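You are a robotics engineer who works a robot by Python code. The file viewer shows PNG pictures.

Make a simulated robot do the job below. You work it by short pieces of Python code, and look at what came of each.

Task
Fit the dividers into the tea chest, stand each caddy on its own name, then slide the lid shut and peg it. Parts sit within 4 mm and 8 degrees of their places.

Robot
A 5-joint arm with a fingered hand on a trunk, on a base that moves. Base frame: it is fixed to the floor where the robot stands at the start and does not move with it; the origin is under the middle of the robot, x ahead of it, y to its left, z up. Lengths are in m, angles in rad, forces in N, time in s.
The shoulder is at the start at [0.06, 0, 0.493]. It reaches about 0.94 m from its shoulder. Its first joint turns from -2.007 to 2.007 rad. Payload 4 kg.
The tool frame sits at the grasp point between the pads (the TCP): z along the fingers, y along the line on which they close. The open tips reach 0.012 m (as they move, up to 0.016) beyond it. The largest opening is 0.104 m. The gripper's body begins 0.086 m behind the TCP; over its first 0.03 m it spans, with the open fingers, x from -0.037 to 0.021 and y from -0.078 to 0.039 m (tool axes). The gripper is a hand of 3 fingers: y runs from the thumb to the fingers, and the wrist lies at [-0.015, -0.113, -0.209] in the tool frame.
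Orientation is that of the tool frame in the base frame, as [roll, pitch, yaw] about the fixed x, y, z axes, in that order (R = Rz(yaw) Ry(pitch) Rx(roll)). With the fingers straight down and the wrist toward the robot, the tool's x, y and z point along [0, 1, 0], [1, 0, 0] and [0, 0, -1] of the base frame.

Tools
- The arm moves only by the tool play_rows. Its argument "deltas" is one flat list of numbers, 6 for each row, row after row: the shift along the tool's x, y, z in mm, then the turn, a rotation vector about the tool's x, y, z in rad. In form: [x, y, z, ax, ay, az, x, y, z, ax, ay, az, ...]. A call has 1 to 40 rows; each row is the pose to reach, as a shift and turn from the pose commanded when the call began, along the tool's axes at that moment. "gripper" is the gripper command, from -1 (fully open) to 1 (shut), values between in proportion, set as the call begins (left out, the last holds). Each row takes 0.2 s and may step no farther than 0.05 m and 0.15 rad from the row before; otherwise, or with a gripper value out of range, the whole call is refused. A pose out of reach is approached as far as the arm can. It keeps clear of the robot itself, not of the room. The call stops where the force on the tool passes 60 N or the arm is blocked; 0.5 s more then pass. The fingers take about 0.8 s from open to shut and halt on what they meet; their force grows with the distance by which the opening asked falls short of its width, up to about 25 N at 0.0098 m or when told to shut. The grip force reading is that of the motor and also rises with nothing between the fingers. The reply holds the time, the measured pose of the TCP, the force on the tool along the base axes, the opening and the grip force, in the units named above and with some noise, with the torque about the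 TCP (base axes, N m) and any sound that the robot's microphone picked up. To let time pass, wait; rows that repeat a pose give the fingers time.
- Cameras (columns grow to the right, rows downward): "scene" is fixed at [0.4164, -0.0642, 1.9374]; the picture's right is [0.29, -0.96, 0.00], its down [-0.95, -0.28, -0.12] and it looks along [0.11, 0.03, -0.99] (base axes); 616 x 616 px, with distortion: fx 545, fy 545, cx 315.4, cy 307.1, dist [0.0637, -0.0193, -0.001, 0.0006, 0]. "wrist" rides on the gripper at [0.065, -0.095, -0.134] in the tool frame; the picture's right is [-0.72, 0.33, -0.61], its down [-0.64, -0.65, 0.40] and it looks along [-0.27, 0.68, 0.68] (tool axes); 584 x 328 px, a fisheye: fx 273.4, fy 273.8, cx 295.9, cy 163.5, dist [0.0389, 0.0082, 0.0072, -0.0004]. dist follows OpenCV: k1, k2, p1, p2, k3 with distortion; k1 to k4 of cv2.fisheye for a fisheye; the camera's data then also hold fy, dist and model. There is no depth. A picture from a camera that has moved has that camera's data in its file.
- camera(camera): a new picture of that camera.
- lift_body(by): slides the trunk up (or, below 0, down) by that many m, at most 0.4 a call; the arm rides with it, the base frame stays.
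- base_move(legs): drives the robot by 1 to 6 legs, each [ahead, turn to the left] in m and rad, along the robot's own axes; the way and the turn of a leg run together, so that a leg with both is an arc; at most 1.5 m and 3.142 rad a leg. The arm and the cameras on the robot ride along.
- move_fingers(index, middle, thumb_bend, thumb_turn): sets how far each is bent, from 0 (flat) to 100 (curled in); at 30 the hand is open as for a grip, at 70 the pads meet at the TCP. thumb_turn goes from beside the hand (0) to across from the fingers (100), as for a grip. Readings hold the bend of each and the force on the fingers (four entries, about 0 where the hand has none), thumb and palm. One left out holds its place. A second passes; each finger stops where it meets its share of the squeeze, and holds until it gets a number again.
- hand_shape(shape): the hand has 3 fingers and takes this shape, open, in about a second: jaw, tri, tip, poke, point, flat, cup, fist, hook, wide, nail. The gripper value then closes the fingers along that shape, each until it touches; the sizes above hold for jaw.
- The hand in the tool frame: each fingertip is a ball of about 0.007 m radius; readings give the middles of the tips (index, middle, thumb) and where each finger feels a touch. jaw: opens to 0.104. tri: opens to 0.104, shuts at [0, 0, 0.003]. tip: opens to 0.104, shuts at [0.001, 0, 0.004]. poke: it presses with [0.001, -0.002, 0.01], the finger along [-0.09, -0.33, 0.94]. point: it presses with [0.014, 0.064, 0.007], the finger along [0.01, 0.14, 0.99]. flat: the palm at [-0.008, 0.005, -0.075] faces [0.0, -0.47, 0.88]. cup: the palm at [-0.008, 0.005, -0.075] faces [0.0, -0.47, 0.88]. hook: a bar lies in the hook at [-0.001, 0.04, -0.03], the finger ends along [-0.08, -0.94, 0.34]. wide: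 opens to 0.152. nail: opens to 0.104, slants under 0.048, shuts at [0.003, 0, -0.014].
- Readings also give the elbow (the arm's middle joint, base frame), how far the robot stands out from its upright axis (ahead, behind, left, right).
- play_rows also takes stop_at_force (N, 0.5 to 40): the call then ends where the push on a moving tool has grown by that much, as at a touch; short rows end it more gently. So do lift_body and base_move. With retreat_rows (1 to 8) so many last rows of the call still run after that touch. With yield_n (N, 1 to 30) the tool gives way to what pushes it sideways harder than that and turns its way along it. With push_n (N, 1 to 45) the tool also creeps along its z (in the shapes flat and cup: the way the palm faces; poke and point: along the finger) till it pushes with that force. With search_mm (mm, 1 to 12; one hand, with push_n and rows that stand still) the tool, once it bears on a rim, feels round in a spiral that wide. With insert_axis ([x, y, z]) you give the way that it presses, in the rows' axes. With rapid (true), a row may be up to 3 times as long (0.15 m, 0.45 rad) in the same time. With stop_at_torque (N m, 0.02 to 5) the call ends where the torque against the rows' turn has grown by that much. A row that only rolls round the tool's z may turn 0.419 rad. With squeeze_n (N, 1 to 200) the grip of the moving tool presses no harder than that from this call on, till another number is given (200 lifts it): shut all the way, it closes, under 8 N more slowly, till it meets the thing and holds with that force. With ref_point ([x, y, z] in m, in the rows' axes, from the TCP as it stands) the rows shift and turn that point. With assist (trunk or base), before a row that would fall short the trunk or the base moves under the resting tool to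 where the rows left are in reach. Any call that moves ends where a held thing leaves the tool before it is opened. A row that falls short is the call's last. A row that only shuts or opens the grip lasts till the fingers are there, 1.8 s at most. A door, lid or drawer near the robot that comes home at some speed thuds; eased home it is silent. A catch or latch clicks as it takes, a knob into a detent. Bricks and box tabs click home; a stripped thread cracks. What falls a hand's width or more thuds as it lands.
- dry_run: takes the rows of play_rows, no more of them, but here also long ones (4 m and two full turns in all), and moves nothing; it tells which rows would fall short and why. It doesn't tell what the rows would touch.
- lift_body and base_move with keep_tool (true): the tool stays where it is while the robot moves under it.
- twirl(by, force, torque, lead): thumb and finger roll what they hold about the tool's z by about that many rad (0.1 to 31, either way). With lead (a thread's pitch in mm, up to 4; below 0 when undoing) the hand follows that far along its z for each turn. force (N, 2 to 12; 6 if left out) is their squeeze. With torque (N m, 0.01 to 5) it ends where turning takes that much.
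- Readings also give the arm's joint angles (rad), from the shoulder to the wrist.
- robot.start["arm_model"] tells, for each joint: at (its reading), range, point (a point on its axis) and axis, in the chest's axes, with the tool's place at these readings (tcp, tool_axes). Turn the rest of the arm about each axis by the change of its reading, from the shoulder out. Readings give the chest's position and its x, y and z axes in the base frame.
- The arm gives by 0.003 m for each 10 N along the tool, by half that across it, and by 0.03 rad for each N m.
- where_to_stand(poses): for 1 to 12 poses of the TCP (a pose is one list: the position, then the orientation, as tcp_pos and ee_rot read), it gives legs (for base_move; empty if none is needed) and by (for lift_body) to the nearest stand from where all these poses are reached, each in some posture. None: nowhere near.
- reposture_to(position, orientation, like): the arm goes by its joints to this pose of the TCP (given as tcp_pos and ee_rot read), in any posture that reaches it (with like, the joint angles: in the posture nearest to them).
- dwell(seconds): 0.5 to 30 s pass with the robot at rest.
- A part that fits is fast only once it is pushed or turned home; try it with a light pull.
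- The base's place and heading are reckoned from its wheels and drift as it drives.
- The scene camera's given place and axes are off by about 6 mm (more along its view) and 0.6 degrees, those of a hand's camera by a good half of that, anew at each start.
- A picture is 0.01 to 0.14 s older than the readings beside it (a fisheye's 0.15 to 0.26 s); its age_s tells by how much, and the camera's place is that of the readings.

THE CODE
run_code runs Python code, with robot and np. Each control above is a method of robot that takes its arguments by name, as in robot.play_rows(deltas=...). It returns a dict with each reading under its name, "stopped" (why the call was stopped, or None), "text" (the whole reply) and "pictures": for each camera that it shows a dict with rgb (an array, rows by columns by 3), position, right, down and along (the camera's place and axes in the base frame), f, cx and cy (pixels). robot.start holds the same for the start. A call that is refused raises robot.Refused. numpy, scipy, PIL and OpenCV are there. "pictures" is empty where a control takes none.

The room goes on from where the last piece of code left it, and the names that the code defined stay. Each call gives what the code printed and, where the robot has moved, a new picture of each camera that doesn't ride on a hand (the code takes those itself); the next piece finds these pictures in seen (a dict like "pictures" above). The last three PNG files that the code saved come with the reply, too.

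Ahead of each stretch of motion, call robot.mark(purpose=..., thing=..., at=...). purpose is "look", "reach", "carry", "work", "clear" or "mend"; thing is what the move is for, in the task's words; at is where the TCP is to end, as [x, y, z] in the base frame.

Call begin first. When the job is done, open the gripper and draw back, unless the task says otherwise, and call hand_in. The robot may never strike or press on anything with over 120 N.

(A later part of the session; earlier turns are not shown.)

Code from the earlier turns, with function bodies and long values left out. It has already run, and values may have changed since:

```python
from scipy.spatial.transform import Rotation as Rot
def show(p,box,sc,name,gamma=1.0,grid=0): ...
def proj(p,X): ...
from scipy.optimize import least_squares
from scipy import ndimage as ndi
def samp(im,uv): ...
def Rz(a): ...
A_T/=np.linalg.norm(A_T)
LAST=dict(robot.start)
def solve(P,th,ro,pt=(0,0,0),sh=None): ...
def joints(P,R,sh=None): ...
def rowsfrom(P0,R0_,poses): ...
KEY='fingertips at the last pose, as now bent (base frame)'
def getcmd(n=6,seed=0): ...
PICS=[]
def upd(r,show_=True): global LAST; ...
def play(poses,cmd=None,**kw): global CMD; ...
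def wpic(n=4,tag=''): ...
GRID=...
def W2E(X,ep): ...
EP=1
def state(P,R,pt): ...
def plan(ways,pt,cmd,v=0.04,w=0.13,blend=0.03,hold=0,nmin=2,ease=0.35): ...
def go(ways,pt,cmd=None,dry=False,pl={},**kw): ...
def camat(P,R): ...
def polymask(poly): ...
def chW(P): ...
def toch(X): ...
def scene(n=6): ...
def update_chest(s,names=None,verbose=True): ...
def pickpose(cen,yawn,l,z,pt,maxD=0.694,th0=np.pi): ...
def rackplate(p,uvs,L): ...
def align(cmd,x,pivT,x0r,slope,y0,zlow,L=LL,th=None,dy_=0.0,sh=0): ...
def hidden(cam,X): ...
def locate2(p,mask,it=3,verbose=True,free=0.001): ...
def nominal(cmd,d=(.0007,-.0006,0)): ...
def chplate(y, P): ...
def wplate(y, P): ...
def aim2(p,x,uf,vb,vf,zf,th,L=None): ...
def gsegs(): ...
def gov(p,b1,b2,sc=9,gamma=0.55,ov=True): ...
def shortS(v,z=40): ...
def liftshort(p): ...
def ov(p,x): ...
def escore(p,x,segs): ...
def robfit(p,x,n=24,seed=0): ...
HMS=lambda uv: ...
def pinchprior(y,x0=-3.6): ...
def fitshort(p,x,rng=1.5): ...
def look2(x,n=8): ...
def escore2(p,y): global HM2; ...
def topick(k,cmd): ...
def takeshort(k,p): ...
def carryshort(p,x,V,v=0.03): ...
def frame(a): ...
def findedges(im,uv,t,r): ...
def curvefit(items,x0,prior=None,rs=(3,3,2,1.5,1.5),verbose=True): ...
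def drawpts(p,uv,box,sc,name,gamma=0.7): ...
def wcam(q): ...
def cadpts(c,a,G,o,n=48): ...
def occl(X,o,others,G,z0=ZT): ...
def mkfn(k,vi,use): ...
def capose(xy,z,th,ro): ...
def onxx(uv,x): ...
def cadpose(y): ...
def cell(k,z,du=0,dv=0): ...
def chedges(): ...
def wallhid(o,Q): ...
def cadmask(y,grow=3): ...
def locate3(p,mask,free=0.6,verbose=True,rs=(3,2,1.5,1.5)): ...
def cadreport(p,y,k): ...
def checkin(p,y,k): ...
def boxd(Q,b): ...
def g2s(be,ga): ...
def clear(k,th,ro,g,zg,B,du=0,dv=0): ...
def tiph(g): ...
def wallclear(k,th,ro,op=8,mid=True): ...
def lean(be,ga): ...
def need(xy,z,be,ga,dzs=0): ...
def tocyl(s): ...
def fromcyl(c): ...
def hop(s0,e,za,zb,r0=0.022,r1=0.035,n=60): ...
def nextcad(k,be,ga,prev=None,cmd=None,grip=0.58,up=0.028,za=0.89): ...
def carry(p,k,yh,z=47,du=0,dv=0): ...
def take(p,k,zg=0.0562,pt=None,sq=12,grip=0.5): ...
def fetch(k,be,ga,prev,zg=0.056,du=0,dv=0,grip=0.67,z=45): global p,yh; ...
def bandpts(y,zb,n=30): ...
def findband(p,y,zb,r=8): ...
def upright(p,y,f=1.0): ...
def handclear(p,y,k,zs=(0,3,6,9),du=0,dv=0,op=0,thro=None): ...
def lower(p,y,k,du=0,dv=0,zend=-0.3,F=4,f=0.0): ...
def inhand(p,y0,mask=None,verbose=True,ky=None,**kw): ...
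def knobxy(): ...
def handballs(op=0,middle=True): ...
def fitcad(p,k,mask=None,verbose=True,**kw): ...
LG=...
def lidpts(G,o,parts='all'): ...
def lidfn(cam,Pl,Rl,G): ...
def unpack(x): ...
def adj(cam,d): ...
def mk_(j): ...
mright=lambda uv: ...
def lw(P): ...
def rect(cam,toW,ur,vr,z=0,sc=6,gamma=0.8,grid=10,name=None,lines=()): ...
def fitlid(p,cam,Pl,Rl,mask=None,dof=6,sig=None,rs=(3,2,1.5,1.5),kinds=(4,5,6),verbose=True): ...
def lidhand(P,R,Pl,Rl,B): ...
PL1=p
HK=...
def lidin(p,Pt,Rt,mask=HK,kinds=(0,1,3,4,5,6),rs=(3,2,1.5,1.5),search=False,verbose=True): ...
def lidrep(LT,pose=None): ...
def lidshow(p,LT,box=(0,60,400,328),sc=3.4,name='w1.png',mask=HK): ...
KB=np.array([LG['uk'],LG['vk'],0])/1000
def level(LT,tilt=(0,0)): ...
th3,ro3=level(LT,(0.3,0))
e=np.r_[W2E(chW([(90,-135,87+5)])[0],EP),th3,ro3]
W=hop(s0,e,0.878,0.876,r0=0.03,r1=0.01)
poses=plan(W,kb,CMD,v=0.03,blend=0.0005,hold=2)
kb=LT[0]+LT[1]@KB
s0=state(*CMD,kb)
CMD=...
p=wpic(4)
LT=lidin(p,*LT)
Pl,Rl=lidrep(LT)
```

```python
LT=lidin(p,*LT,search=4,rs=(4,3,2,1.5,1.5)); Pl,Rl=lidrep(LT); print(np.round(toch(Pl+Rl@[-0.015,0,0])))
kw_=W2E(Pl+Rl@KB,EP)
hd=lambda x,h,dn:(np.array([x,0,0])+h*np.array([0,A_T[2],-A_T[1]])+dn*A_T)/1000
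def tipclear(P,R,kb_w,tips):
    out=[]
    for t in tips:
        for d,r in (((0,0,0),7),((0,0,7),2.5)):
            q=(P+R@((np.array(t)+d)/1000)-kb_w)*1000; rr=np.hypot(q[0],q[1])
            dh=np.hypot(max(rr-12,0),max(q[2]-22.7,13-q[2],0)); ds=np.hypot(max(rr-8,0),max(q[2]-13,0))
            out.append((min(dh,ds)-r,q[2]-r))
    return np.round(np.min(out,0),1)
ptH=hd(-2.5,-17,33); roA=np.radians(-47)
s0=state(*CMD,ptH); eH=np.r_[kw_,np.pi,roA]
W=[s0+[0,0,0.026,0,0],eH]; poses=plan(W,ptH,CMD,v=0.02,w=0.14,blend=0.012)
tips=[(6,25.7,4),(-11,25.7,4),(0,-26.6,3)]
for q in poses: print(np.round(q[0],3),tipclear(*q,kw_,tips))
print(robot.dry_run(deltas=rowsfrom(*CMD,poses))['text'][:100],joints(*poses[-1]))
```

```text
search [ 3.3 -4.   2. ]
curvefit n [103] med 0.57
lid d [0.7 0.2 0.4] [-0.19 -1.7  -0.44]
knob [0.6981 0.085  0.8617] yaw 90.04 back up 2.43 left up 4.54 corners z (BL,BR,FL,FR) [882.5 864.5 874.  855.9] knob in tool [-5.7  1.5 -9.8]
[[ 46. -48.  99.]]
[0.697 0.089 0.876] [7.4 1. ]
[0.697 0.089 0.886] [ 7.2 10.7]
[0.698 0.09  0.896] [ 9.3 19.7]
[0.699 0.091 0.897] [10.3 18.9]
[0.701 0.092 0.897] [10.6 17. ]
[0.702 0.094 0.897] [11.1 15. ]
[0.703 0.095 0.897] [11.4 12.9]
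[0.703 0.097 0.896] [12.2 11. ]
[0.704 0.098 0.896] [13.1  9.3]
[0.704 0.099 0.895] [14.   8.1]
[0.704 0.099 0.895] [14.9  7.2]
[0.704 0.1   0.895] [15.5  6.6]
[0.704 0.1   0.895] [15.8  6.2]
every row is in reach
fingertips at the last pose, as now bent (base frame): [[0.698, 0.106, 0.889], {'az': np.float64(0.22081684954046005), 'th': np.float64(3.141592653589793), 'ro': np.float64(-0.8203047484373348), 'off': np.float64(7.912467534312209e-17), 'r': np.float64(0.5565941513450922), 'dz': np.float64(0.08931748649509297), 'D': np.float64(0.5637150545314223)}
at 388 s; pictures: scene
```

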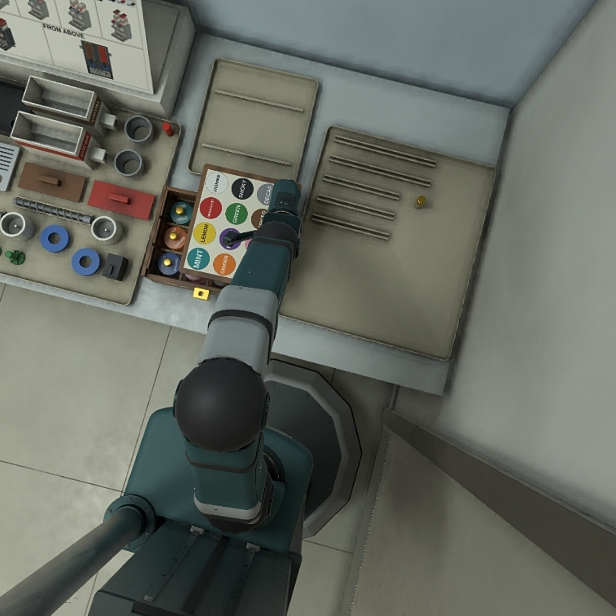

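```python
def lidsearch(p,c,R0,mask=HK,yaws=np.arange(-10,10.1,0.5),sh=(-3,-1.5,0,1.5,3),cam=None):
    "c: knob base, R0: lid axes (tool frame); search yaw and shift in the lid's plane"
    cam=cam or camat(np.zeros(3),np.eye(3)); X0,T0,K0,ok0=lidpts(LG,(cam['position']-c+R0@KB)@R0*1000); sel=ok0&np.isin(K0,(5,6)); X0=X0[sel]/1000-KB; T0=T0[sel]; ims=ndi.gaussian_filter(p['rgb'].astype(float),(1,1,0)); H_,W_=ims.shape[:2]
    def sc(d):
        R=R0@Rz(np.radians(d[0])); X=c+R0@np.array([d[1],d[2],0])/1000+X0@R.T; uv=proj(cam,X); t=proj(cam,X+0.0003*T0@R.T)-uv; t/=np.linalg.norm(t,axis=1,keepdims=True); nr=np.c_[-t[:,1],t[:,0]]*1.5
        ok=(uv[:,0]>3)&(uv[:,1]>3)&(uv[:,1]<H_-4)&(uv[:,0]<W_-4)
        if mask is not None: ok&=~mask(uv)
        return np.minimum(np.linalg.norm(samp(ims,uv+nr)-samp(ims,uv-nr),axis=1)[ok],30).sum()
    d=max(((a,b,c_) for a in yaws for b in sh for c_ in sh),key=sc); print('search',d); R=R0@Rz(np.radians(d[0])); return c+R0@np.array([d[1],d[2],0])/1000-R@KB,R
Pc,Rc=CMD
LT=lidin(p,*lidsearch(p,np.array([-0.0058,0.0015,0.0104]),Rc.T@Rz(np.radians(88))),rs=(4,3,2,1.5,1.5)); Pl,Rl=lidrep(LT); print(np.round(toch(Pl+Rl@[-0.015,0,0]))); lidshow(p,LT,box=(0,0,584,328),sc=2.6)
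```

```text
search (np.float64(6.0), 1.5, 0)
curvefit n [241] med 0.2
lid d [-1.  -0.5 -1.7] [-0.18  1.28 -0.32]
knob [0.6997 0.0854 0.8591] yaw 94.32 back up 1.28 left up -0.16 corners z (BL,BR,FL,FR) [862.8 863.4 858.2 858.9] knob in tool [-5.   1.7 -7.2]
[[ 41. -51.  91.]]
at 388 s; pictures: w1.png
```

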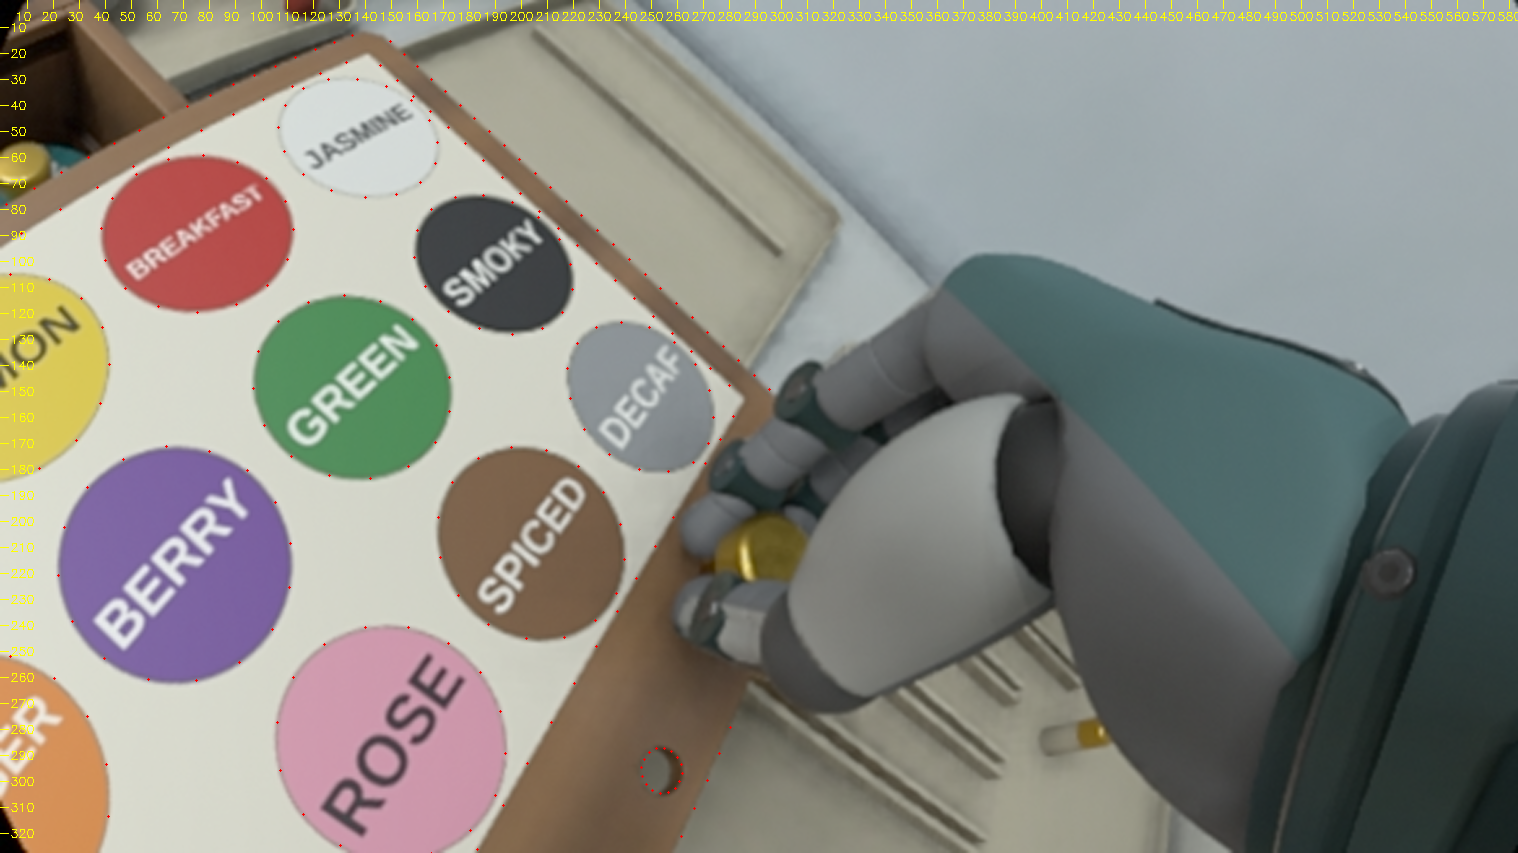

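```python
kw_=W2E(Pl+Rl@KB,EP); kw_[2]=0.858
roA=np.radians(-49); s0=state(*CMD,ptH); eH=np.r_[kw_,np.pi,roA]
robot.mark(purpose='reach',thing='lid',at=[float(v) for v in solve(kw_,np.pi,roA,hd(-2.5,-13,6.4))[0]])
r=play([CMD],CMD,gripper=0.27,squeeze_n=12)
r=go([s0+[0,0,0.026,0,0],eH],ptH,cmd=CMD,pl=dict(v=0.02,w=0.14,blend=0.012))
r=upd(robot.move_fingers(index=74,middle=74,thumb_bend=41,thumb_turn=100))
p=wpic(6); p['cmd']=CMD; Pc,Rc=CMD
HD=polymask([(225,300),(232,262),(262,245),(270,200),(284,155),(318,125),(360,90),(584,90),(584,328),(240,328)])
LT=lidin(p,*lidsearch(p,Rc.T@(kw_-Pc),Rc.T@Rz(np.radians(94)),mask=HD),mask=HD,kinds=(0,1,2,3,4,5,6),rs=(4,3,2,1.5,1.5)); Pl,Rl=lidrep(LT); print(np.round(toch(Pl+Rl@[-0.015,0,0]))); lidshow(p,LT,box=(0,0,584,328),sc=2.6,mask=HD)
```

```text
stop: None | t 389.2 tcp [0.6971, 0.0906, 0.8706] [3.137, -0.033, 1.67] F [0.3, -1.0, 1.9] T [-0.02, -0.07, -0.01] w 0.0359 gf 8.6
   bend [60.0, 54.0, 59.0, 100.0] ff [0.1, 1.9, 0.0, 0.1, 0.0, 0.0] tips [[0.0055, 0.0213, 0.0032], [-0.0112, 0.0277, 0.0044], [0.0003, -0.02, 0.002]] q [-0.143, 0.372, 0.0, 2.143, 0.0, -0.026, 0.054] chest [0.132, 0.0008, 1.0408]
    {'mean force': [0.07, -0.25, 2.13], 'touch': [None, [-0.0149, 0.0258, 0.0119], None], "joints allow a turn about the tool's z of": [0.0, 0.0]}
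stop: None | t 392.9 tcp [0.7064, 0.1006, 0.8905] [-2.496, 0.0, 2.651] F [-0.2, -0.1, 0.0] T [-0.02, 0.01, -0.04] w 0.0377 gf 0.0
   bend [56.0, 56.0, 55.0, 100.0] ff [0.1, 0.0, 0.1, 0.0, 0.0, 0.0] tips [[0.0067, 0.0264, 0.004], [-0.0108, 0.0261, 0.0035], [0.0003, -0.0268, 0.0033]] q [-0.223, 0.663, 0.0, 1.475, 0.0, 1.002, -0.857] chest [0.1323, 0.0008, 1.0408]
    {"joints allow a turn about the tool's z of": [0.0, 0.0]}
stop: None | t 394.2 tcp [0.7063, 0.1008, 0.8905] [-2.496, 0.0, 2.651] F [-0.1, 0.3, 0.2] T [-0.05, 0.01, -0.02] w 0.0363 gf 0.1
   bend [72.0, 72.0, 44.0, 99.0] ff [0.1, 0.1, 0.1, 0.0, 0.0, 0.0] tips [[0.0057, 0.0053, 0.0014], [-0.0116, 0.0028, -0.0012], [0.0006, -0.0452, 0.0029]] q [-0.223, 0.663, 0.0, 1.475, 0.0, 1.002, -0.857] chest [0.1322, 0.0008, 1.0408]
    {'mean force': [-0.02, 0.16, -0.09]}
search (np.float64(0.0), -1.5, 3)
curvefit n [274] med 0.19
lid d [-0.6  0.1 -1.5] [ 0.02 -0.2  -0.2 ]
knob [0.6983 0.0846 0.8592] yaw 94.28 back up -0.04 left up -0.02 corners z (BL,BR,FL,FR) [859.  859.1 859.1 859.2] knob in tool [-1.6 -6.4 22.1]
[[ 39. -51.  89.]]
at 394 s; pictures: scene, w1.png
```

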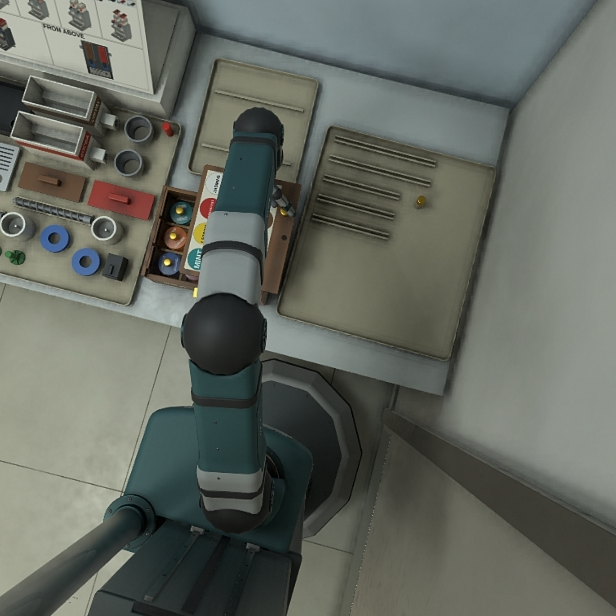

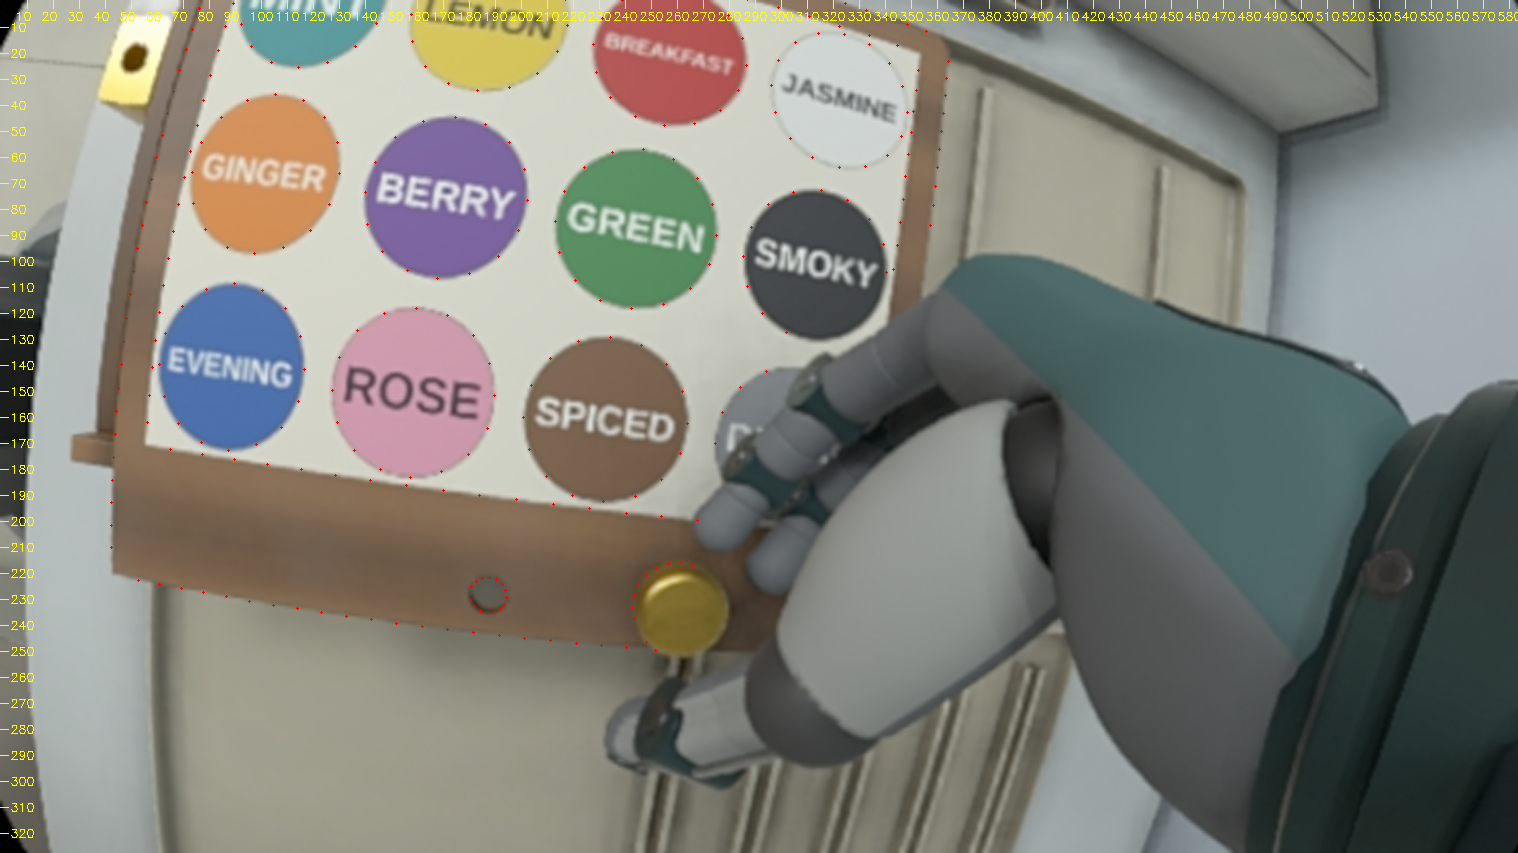

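```python
def tipsnow(n=8):
    P,R=CMD; o=[]
    for i in range(n):
        d=np.random.normal(0,0.003,3); r=robot.dry_run(deltas=[*map(float,d*1000),0,0,0]); o.append(((np.array(r[KEY])-P)@R-d)*1000)
    return np.mean(o,0)
tp=tipsnow(); print(np.round(tp,1))
H_AX=np.array([0,A_T[2],-A_T[1]])
hdn=lambda t:np.round(np.c_[np.atleast_2d(t)[:,0],np.atleast_2d(t)@H_AX,np.atleast_2d(t)@A_T],1)
print(hdn(tp)); print('knob base',hdn(LT[0]*1000+LT[1]@KB*1000))
q=wpic(6); two_=np.abs(q['rgb'].astype(float)-p['rgb']).mean(2); print(two_[180:230,260:310].mean(),two_[50:100,100:200].mean())
show(q,(220,130,360,310),6,'w1.png',0.7,10)
```

```text
[[  6.    5.    1.2]
 [-11.    4.1  -0.8]
 [  0.1 -44.7   3.4]]
[[  6.    3.3   4. ]
 [-11.    3.8   1.9]
 [  0.1 -37.8 -24.2]]
knob base [[ -1.6 -18.4  31.8]]
0.36486666291554765 0.41765559158325194
at 394 s; pictures: scene, w1.png
```

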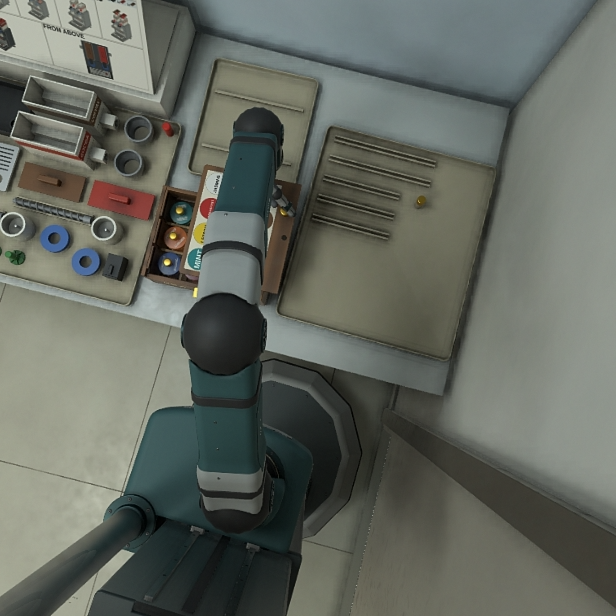

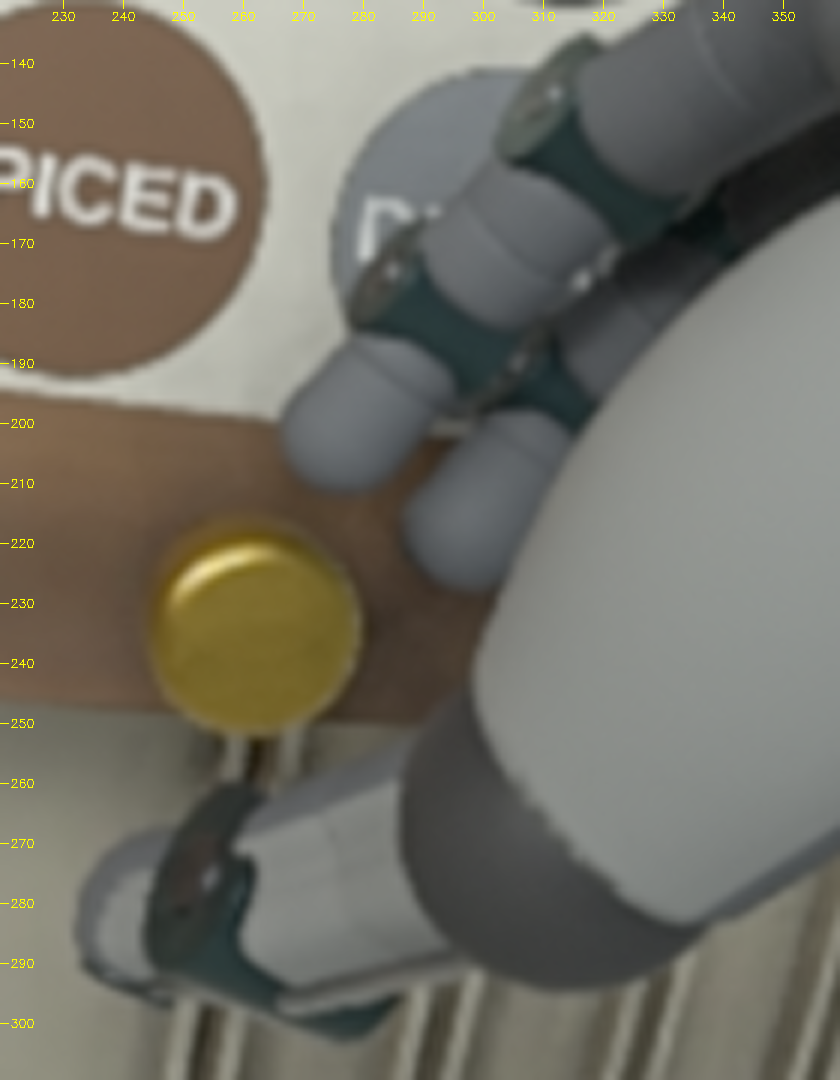

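```python
r=upd(robot.move_fingers(index=77,middle=76))
tp=tipsnow(); print(np.round(tp,1)); print(hdn(tp))
q=wpic(6); show(q,(220,130,360,310),6,'w1.png',0.7,10)
```

```text
stop: None | t 395.2 tcp [0.7063, 0.1008, 0.8905] [-2.496, 0.0, 2.651] F [-0.3, 0.5, -0.2] T [-0.01, -0.04, 0.03] w 0.0264 gf 0.0
   bend [77.0, 76.0, 45.0, 99.0] ff [0.0, 0.1, 0.1, 0.1, 0.0, 0.0] tips [[0.0041, -0.0066, -0.0069], [-0.0102, -0.004, -0.0071], [0.0004, -0.047, 0.0029]] q [-0.223, 0.663, 0.0, 1.475, 0.0, 1.002, -0.857] chest [0.1322, 0.0008, 1.0408]
    {'mean force': [-0.17, 0.27, -0.02]}
[[  5.   -6.9  -6.6]
 [-10.   -3.9  -6.7]
 [  0.2 -46.9   3.3]]
[[  5.   -1.6  -9.4]
 [-10.    0.9  -7.7]
 [  0.2 -39.4 -25.6]]
at 395 s; pictures: scene, w1.png
```

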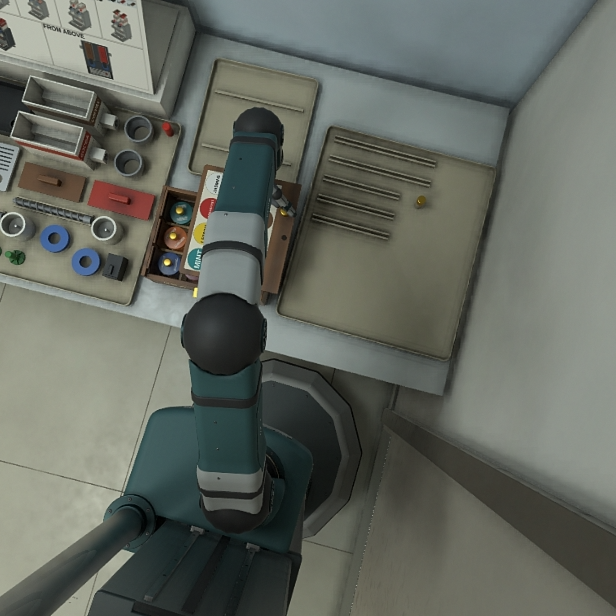

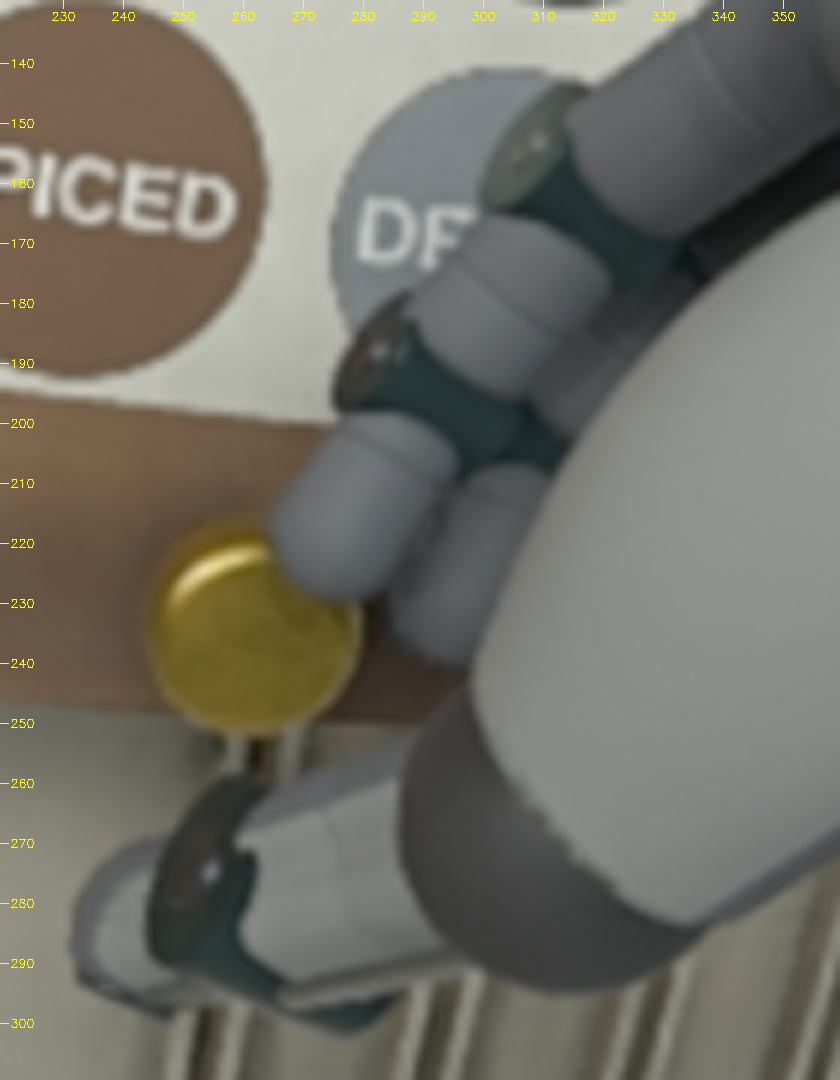

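```python
kw_=CMD[0]+CMD[1]@(LT[0]+LT[1]@KB); ptD=hd(-2,-19.7,3.5); Rc=CMD[1]
way=lambda h,dn:np.r_[kw_+Rc@(ptD-hd(-2,h,dn)),np.pi,roA]
r=go([way(-23.3,22),way(-23,5.5),way(-19.7,3.5)],ptD,cmd=CMD,pl=dict(v=0.009,blend=0.003))
r=upd(robot.move_fingers(thumb_bend=60))
p=wpic(4); p['cmd']=CMD; Pc,Rc=CMD
LT=lidin(p,*lidsearch(p,ptD,Rc.T@Rz(np.radians(94.3)),mask=HD),mask=HD,kinds=(0,1,2,3,4,5,6),rs=(4,3,2,1.5,1.5)); Pl,Rl=lidrep(LT); print(np.round(toch(Pl+Rl@[-0.015,0,0]))); lidshow(p,LT,box=(150,100,400,328),sc=5,mask=HD)
print('tips',hdn(np.array(LAST['fingertips'])*1000),'knob base',hdn(LT[0]*1000+LT[1]@KB*1000))
```

```text
stop: None | t 396.6 tcp [0.7068, 0.1036, 0.8643] [-2.498, 0.002, 2.653] F [-0.2, 1.7, 4.6] T [0.04, -0.12, 0.02] w 0.0274 gf 2.8
   bend [77.0, 77.0, 43.0, 99.0] ff [0.0, 6.1, 0.1, 0.0, 0.0, 0.1] tips [[0.0053, -0.0075, -0.0072], [-0.0102, -0.0057, -0.0085], [-0.0005, -0.048, 0.0033]] q [-0.227, 0.705, 0.0, 1.489, 0.0, 0.946, -0.853] chest [0.1319, 0.0009, 1.0409]
    {'touch': [None, [-0.0059, 0.0146, -0.0057], None], "joints allow a turn about the tool's z of": [0.0, 0.0]}
stop: None | t 397.9 tcp [0.7068, 0.1025, 0.8636] [-2.496, 0.003, 2.65] F [0.5, 1.5, 4.4] T [0.02, -0.08, -0.1] w 0.011 gf 10.2
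   bend [77.0, 75.0, 58.0, 100.0] ff [0.0, 11.7, 0.0, 0.1, 7.5, 0.0] tips [[0.005, -0.0083, -0.0077], [-0.0088, -0.0018, -0.0059], [-0.0013, -0.0302, 0.0042]] q [-0.227, 0.703, 0.0, 1.492, 0.0, 0.944, -0.852] chest [0.1321, 0.0008, 1.0408]
    {'mean force': [-0.74, -0.47, 6.19], 'touch': [None, [-0.0098, -0.0073, -0.004], [-0.0053, -0.0292, 0.0013]]}
search (np.float64(-1.0), 0, -3)
curvefit n [114] med 0.57
lid d [-0.1 -2.2 -1.8] [ 1.51 -1.73 -0.89]
knob [0.7039 0.0859 0.8648] yaw 95.06 back up -1.73 left up 0.09 corners z (BL,BR,FL,FR) [859.5 859.2 865.6 865.3] knob in tool [ -6.  -24.4  -6.8]
[[ 44. -51.  92.]]
tips [[  5.   -2.  -11.1]
 [ -8.8   2.1  -5.8]
 [ -1.3 -26.6 -14.8]] knob base [[ -6.3 -15.9  -2.2]]
at 398 s; pictures: scene, w1.png
```

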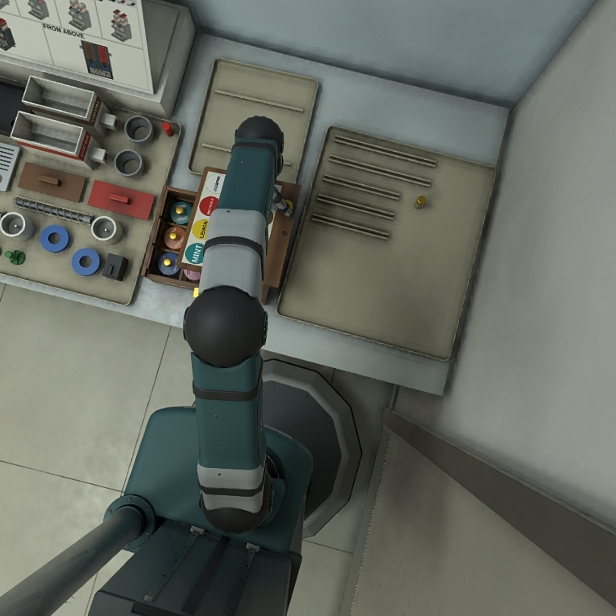

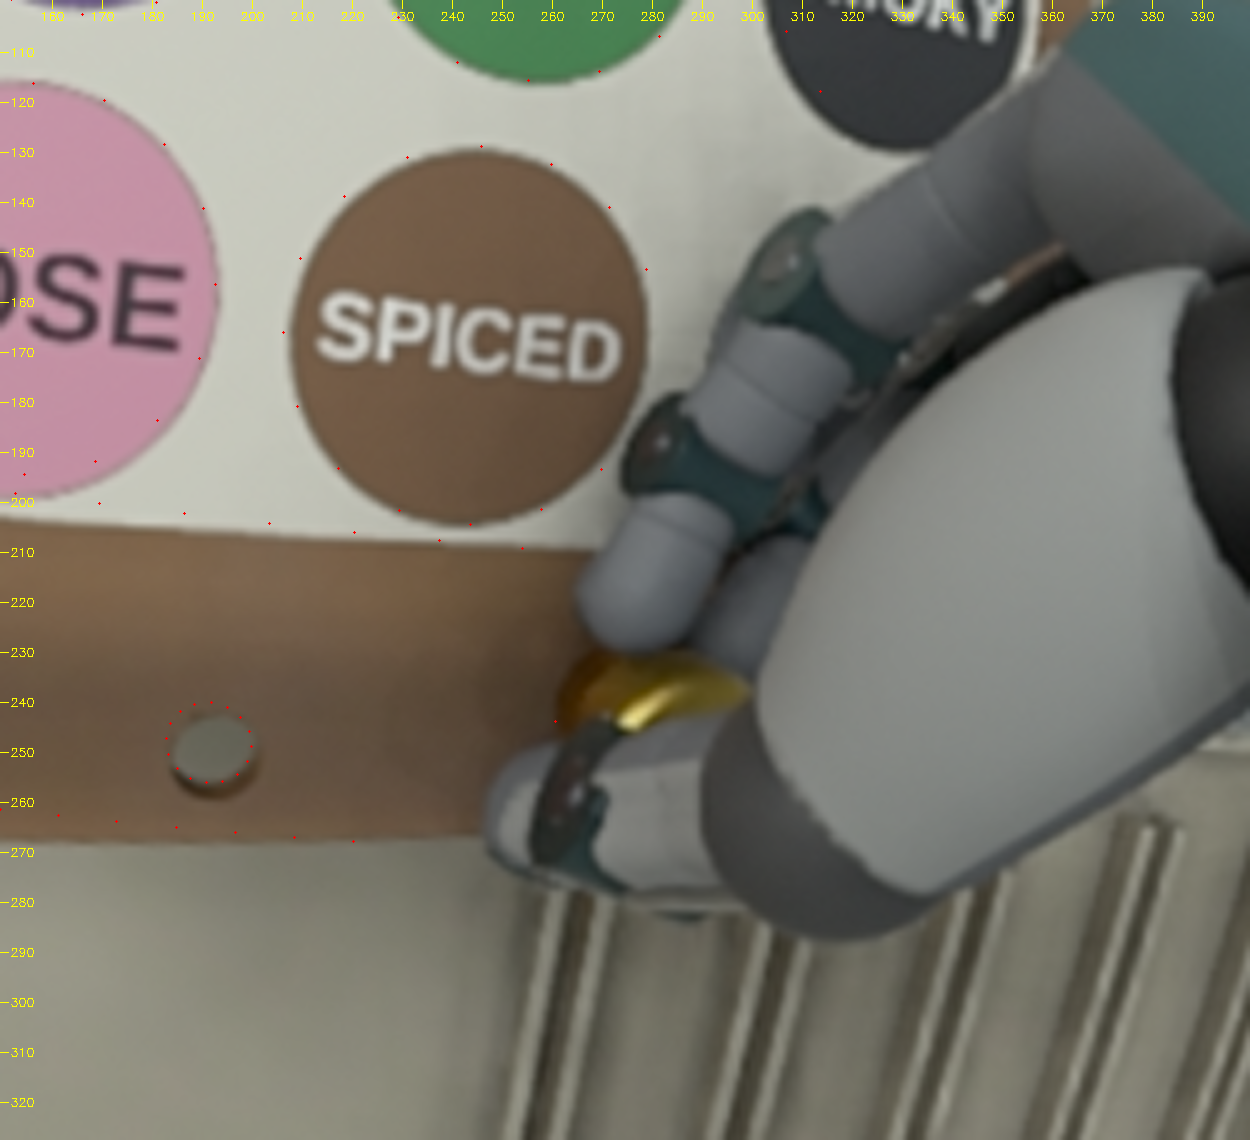

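```python
LT=lidin(p,*lidsearch(p,hd(-5,-14,4),Rc.T@Rz(np.radians(95)),mask=HD,yaws=np.arange(-6,8,0.5),sh=(-4.5,-3,-1.5,0,1.5,3,4.5)),mask=HD,kinds=(0,1,2,3,4,5,6),rs=(4,3,2,1.5,1.5)); Pl,Rl=lidrep(LT); print(np.round(toch(Pl+Rl@[-0.015,0,0]))); lidshow(p,LT,box=(0,0,400,328),sc=3.4,mask=HD)
print('tips',hdn(np.array(LAST['fingertips'])*1000),'knob base',hdn(LT[0]*1000+LT[1]@KB*1000))
```

```text
search (np.float64(-1.0), -3, 1.5)
curvefit n [113] med 0.47
lid d [-0.  -2.8 -3.1] [ 1.42 -0.57 -0.88]
knob [0.704  0.0858 0.8641] yaw 95.05 back up -1.16 left up 0.83 corners z (BL,BR,FL,FR) [862.8 859.5 866.8 863.6] knob in tool [ -6.4 -24.1  -6.2]
[[ 44. -51.  93.]]
tips [[  5.   -2.  -11.1]
 [ -8.8   2.1  -5.8]
 [ -1.3 -26.6 -14.8]] knob base [[ -6.4 -15.9  -1.4]]
at 398 s; pictures: w1.png
```

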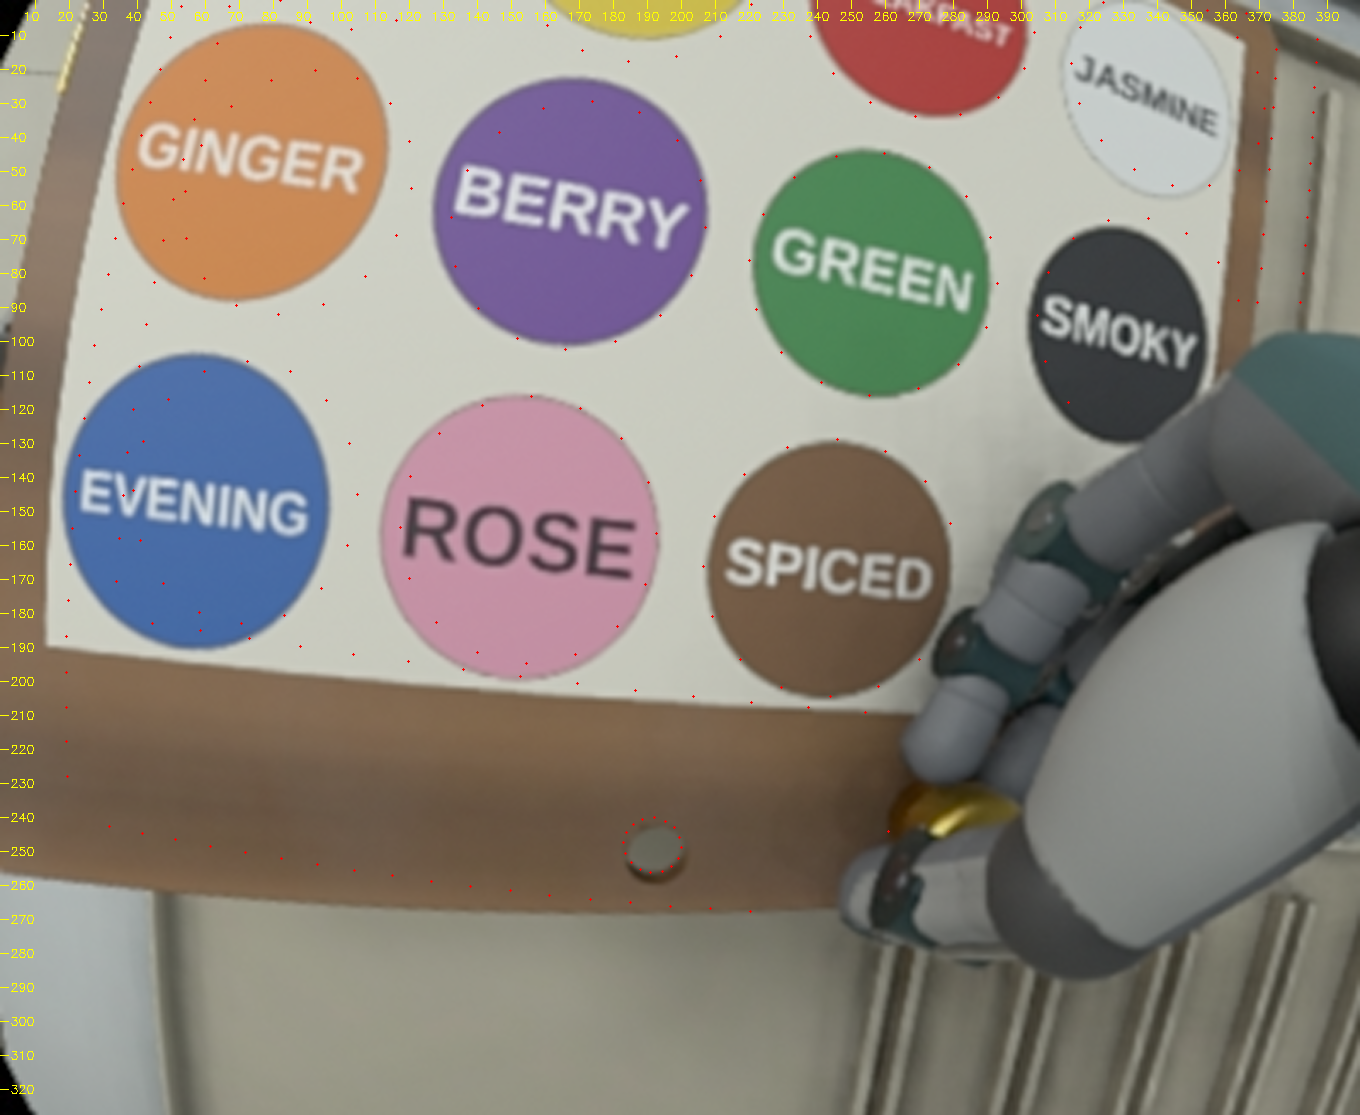

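```python
REFC={}
q=PICS[[i for i,a in enumerate(PICS) if a is PL1][0]]
def learn(q,cam,Pl,Rl,mask):
    for k,(i,j) in GRID.items():
        a=np.linspace(0,6.28,24); X=Pl+np.c_[i*LG['pu']+18*np.cos(a),j*LG['pu']+18*np.sin(a),0*a]/1000@Rl.T; uv=proj(cam,X)
        ok=~mask(uv)&(uv[:,0]>3)&(uv[:,1]>3)&(uv[:,1]<324)
        if ok.sum()>10: REFC[k]=np.median(samp(q['rgb'],uv[ok]),0)
q=PICS[-3] if PICS[-3].get('cmd') is not None and False else [a for a in PICS if a.get('cmd') is not None][-2]
Pc_,Rc_=q['cmd']; LTq=lidin(q,*lidsearch(q,Rc_.T@(np.array([0.6983,0.0836,0.859])-Pc_),Rc_.T@Rz(np.radians(94.3)),mask=HD),mask=HD)
learn(q,camat(np.zeros(3),np.eye(3)),*LTq,HD); print({k:v.round() for k,v in REFC.items()})
def discs(p,mask=None,names=('mint','lemon','breakfast','ginger','berry','green','smoky','evening','rose','spiced'),amin=250):
    im=p['rgb'].astype(float); out={}
    for k in names:
        if k not in REFC: continue
        c=REFC[k]; s=np.clip((im@c)/(c@c),0.8,1.25); m=np.linalg.norm(im-s[...,None]*c,axis=2)<(11 if k in('smoky','spiced') else 18)
        m=ndi.binary_fill_holes(ndi.binary_closing(ndi.binary_opening(m,iterations=1),iterations=4)); lab,n=ndi.label(m); best=None
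        for l in range(1,n+1):
            yy,xx=np.nonzero(lab==l)
            if len(yy)<amin or yy.min()<6 or xx.min()<6 or yy.max()>im.shape[0]-7: continue
            if mask is not None and mask(np.c_[xx,yy][::7].astype(float)).any(): continue
            C=np.cov(xx,yy); fill=len(yy)/(4*np.pi*np.sqrt(np.linalg.det(C)))
            if fill>0.96 and (best is None or len(yy)>best[0]): best=(len(yy),xx.mean(),yy.mean())
        if best: out[k]=best[1:]
    return out
def lidpnp(p,LT0,mask=None,D=None):
    cam=camat(np.zeros(3),np.eye(3)); D=D or discs(p,mask); X=np.array([[*GRID[k],0] for k in D])*LG['pu']/1000; uv=np.array(list(D.values()))
    pose=lambda d:(LT0[0]+d[:3]/1000,Rot.from_rotvec(d[3:]/100).as_matrix()@LT0[1])
    s=least_squares(lambda d:np.r_[(proj(cam,pose(d)[0]+X@pose(d)[1].T)-uv).ravel(),d*0.01],np.zeros(6),loss='soft_l1'); print('discs',list(D),'res',np.round(abs(s.fun).max(),1)); return pose(s.x)
LT=lidin(p,*lidpnp(p,LT,HD),mask=HD,kinds=(0,1,2,3,4,5,6),rs=(4,3,2,1.5,1.5)); Pl,Rl=lidrep(LT); print(np.round(toch(Pl+Rl@[-0.015,0,0]))); lidshow(p,LT,box=(0,0,400,328),sc=3.4,mask=HD)
print('tips',hdn(np.array(LAST['fingertips'])*1000),'knob base',hdn(LT[0]*1000+LT[1]@KB*1000))
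```

```text
search (np.float64(0.5), 1.5, 0)
curvefit n [250] med 0.17
lid d [-1.2 -0.5  0.2] [0.04 0.38 0.36]
{'lemon': array([197., 175.,  60.], dtype=float32), 'breakfast': array([153.,  55.,  54.], dtype=float32), 'jasmine': array([189., 197., 194.], dtype=float32), 'ginger': array([195., 115.,  59.], dtype=float32), 'berry': array([ 93.,  70., 133.], dtype=float32), 'green': array([ 57., 112.,  66.], dtype=float32), 'smoky': array([41., 44., 46.], dtype=float32), 'evening': array([ 50.,  83., 147.], dtype=float32), 'rose': array([187., 123., 145.], dtype=float32), 'spiced': array([91., 68., 50.], dtype=float32)}
discs ['ginger', 'berry', 'green', 'evening', 'rose'] res 0.2
curvefit n [217] med 0.16
lid d [-0.6 -0.8 -1.9] [-0.18  0.2  -0.04]
knob [0.704  0.0856 0.8584] yaw 95.34 back up 0.23 left up 11.41 corners z (BL,BR,FL,FR) [891.8 846.4 890.9 845.6] knob in tool [ -9.6 -19.4  -2.1]
[[ 44. -52.  98.]]
tips [[  5.   -2.  -11.1]
 [ -8.8   2.1  -5.8]
 [ -1.3 -26.6 -14.8]] knob base [[ -6.6 -16.1   4.3]]
at 398 s; pictures: w1.png
```

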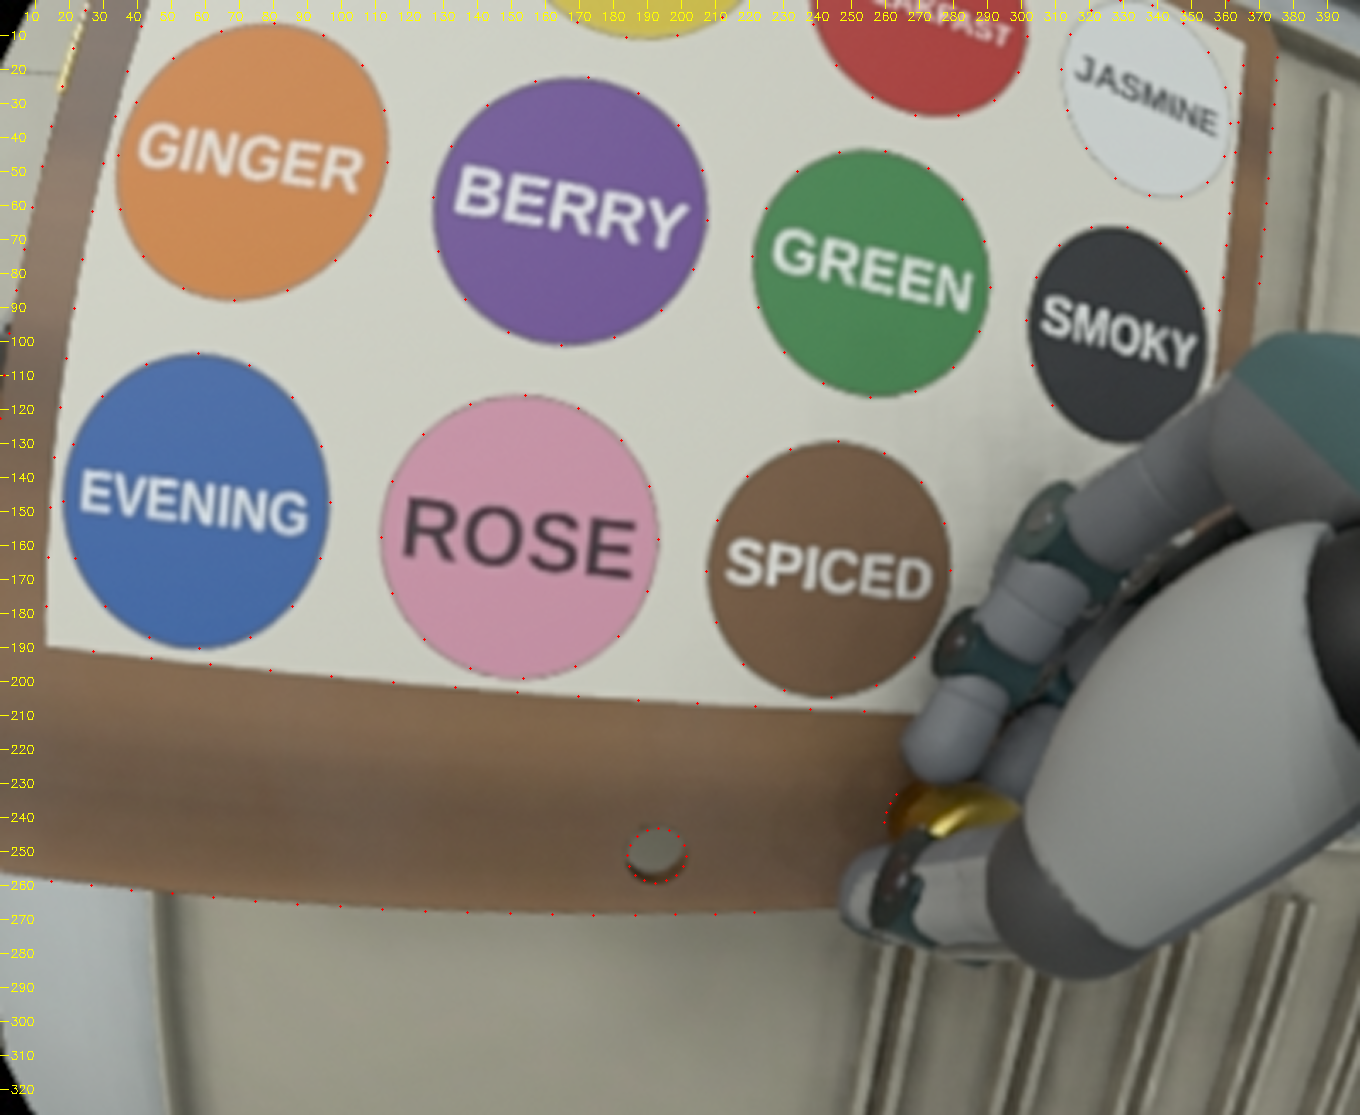

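```python
robot.mark(purpose='mend',thing='lid',at=[float(v) for v in CMD[0]+[0,0,0.004]])
s0=state(*CMD,ptD)
r=go([s0+[0,0,0.004,0,0]],ptD,cmd=CMD,pl=dict(v=0.0009,hold=2,ease=1.0))
def lidlook(mask,box=(0,0,400,328),sc=3.4,kinds=(0,1,2,3,4,5,6)):
    global p,LT,Pl,Rl
    p=wpic(4); p['cmd']=CMD; LT=lidin(p,*lidpnp(p,LT,mask),mask=mask,kinds=kinds,rs=(4,3,2,1.5,1.5)); Pl,Rl=lidrep(LT); print('COM in chest',np.round(toch(Pl+Rl@[-0.015,0,0]))); lidshow(p,LT,box=box,sc=sc,mask=mask)
lidlook(HD); print('tips',hdn(np.array(LAST['fingertips'])*1000),'knob base',hdn(LT[0]*1000+LT[1]@KB*1000))
```

```text
stop: stopped in row 7: the held thing left the tool; the commanded pose is now the measured one | t 399.9 tcp [0.7067, 0.1005, 0.8673] [-2.496, -0.002, 2.649] F [-0.5, 1.4, -0.1] T [-0.02, -0.03, -0.05] w 0.0067 gf 0.6
   bend [77.0, 77.0, 59.0, 100.0] ff [0.0, 0.0, 0.1, 0.0, 0.7, 0.0] tips [[0.0047, -0.0081, -0.0063], [-0.0101, -0.0055, -0.0093], [-0.0022, -0.0247, 0.0038]] q [-0.225, 0.702, 0.0, 1.487, 0.0, 0.955, -0.855] chest [0.1322, 0.0009, 1.0408]
    {'mean force': [0.07, 0.43, 0.14], 'touch': [None, None, [-0.0094, -0.024, 0.0039]], "joints allow a turn about the tool's z of": [0.0, 0.0], 'stopped in row 7': 'the held thing left the tool; the commanded pose is now the measured one'}
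discs ['ginger', 'berry', 'green', 'evening', 'rose'] res 0.2
curvefit n [255] med 0.15
lid d [-0.1 -1.2 -1.8] [-0.34 -0.09  0.16]
knob [0.7124 0.0772 0.8589] yaw 98.0 back up 0.08 left up 0.04 corners z (BL,BR,FL,FR) [859.3 859.1 859.  858.8] knob in tool [-17.9 -21.8   3.6]
COM in chest [[ 47. -63.  89.]]
tips [[  4.7  -2.7  -9.9]
 [-10.1   1.2 -10.7]
 [ -2.2 -22.  -11.8]] knob base [[-17.9 -19.6   7.8]]
at 400 s; pictures: scene, w1.png
```

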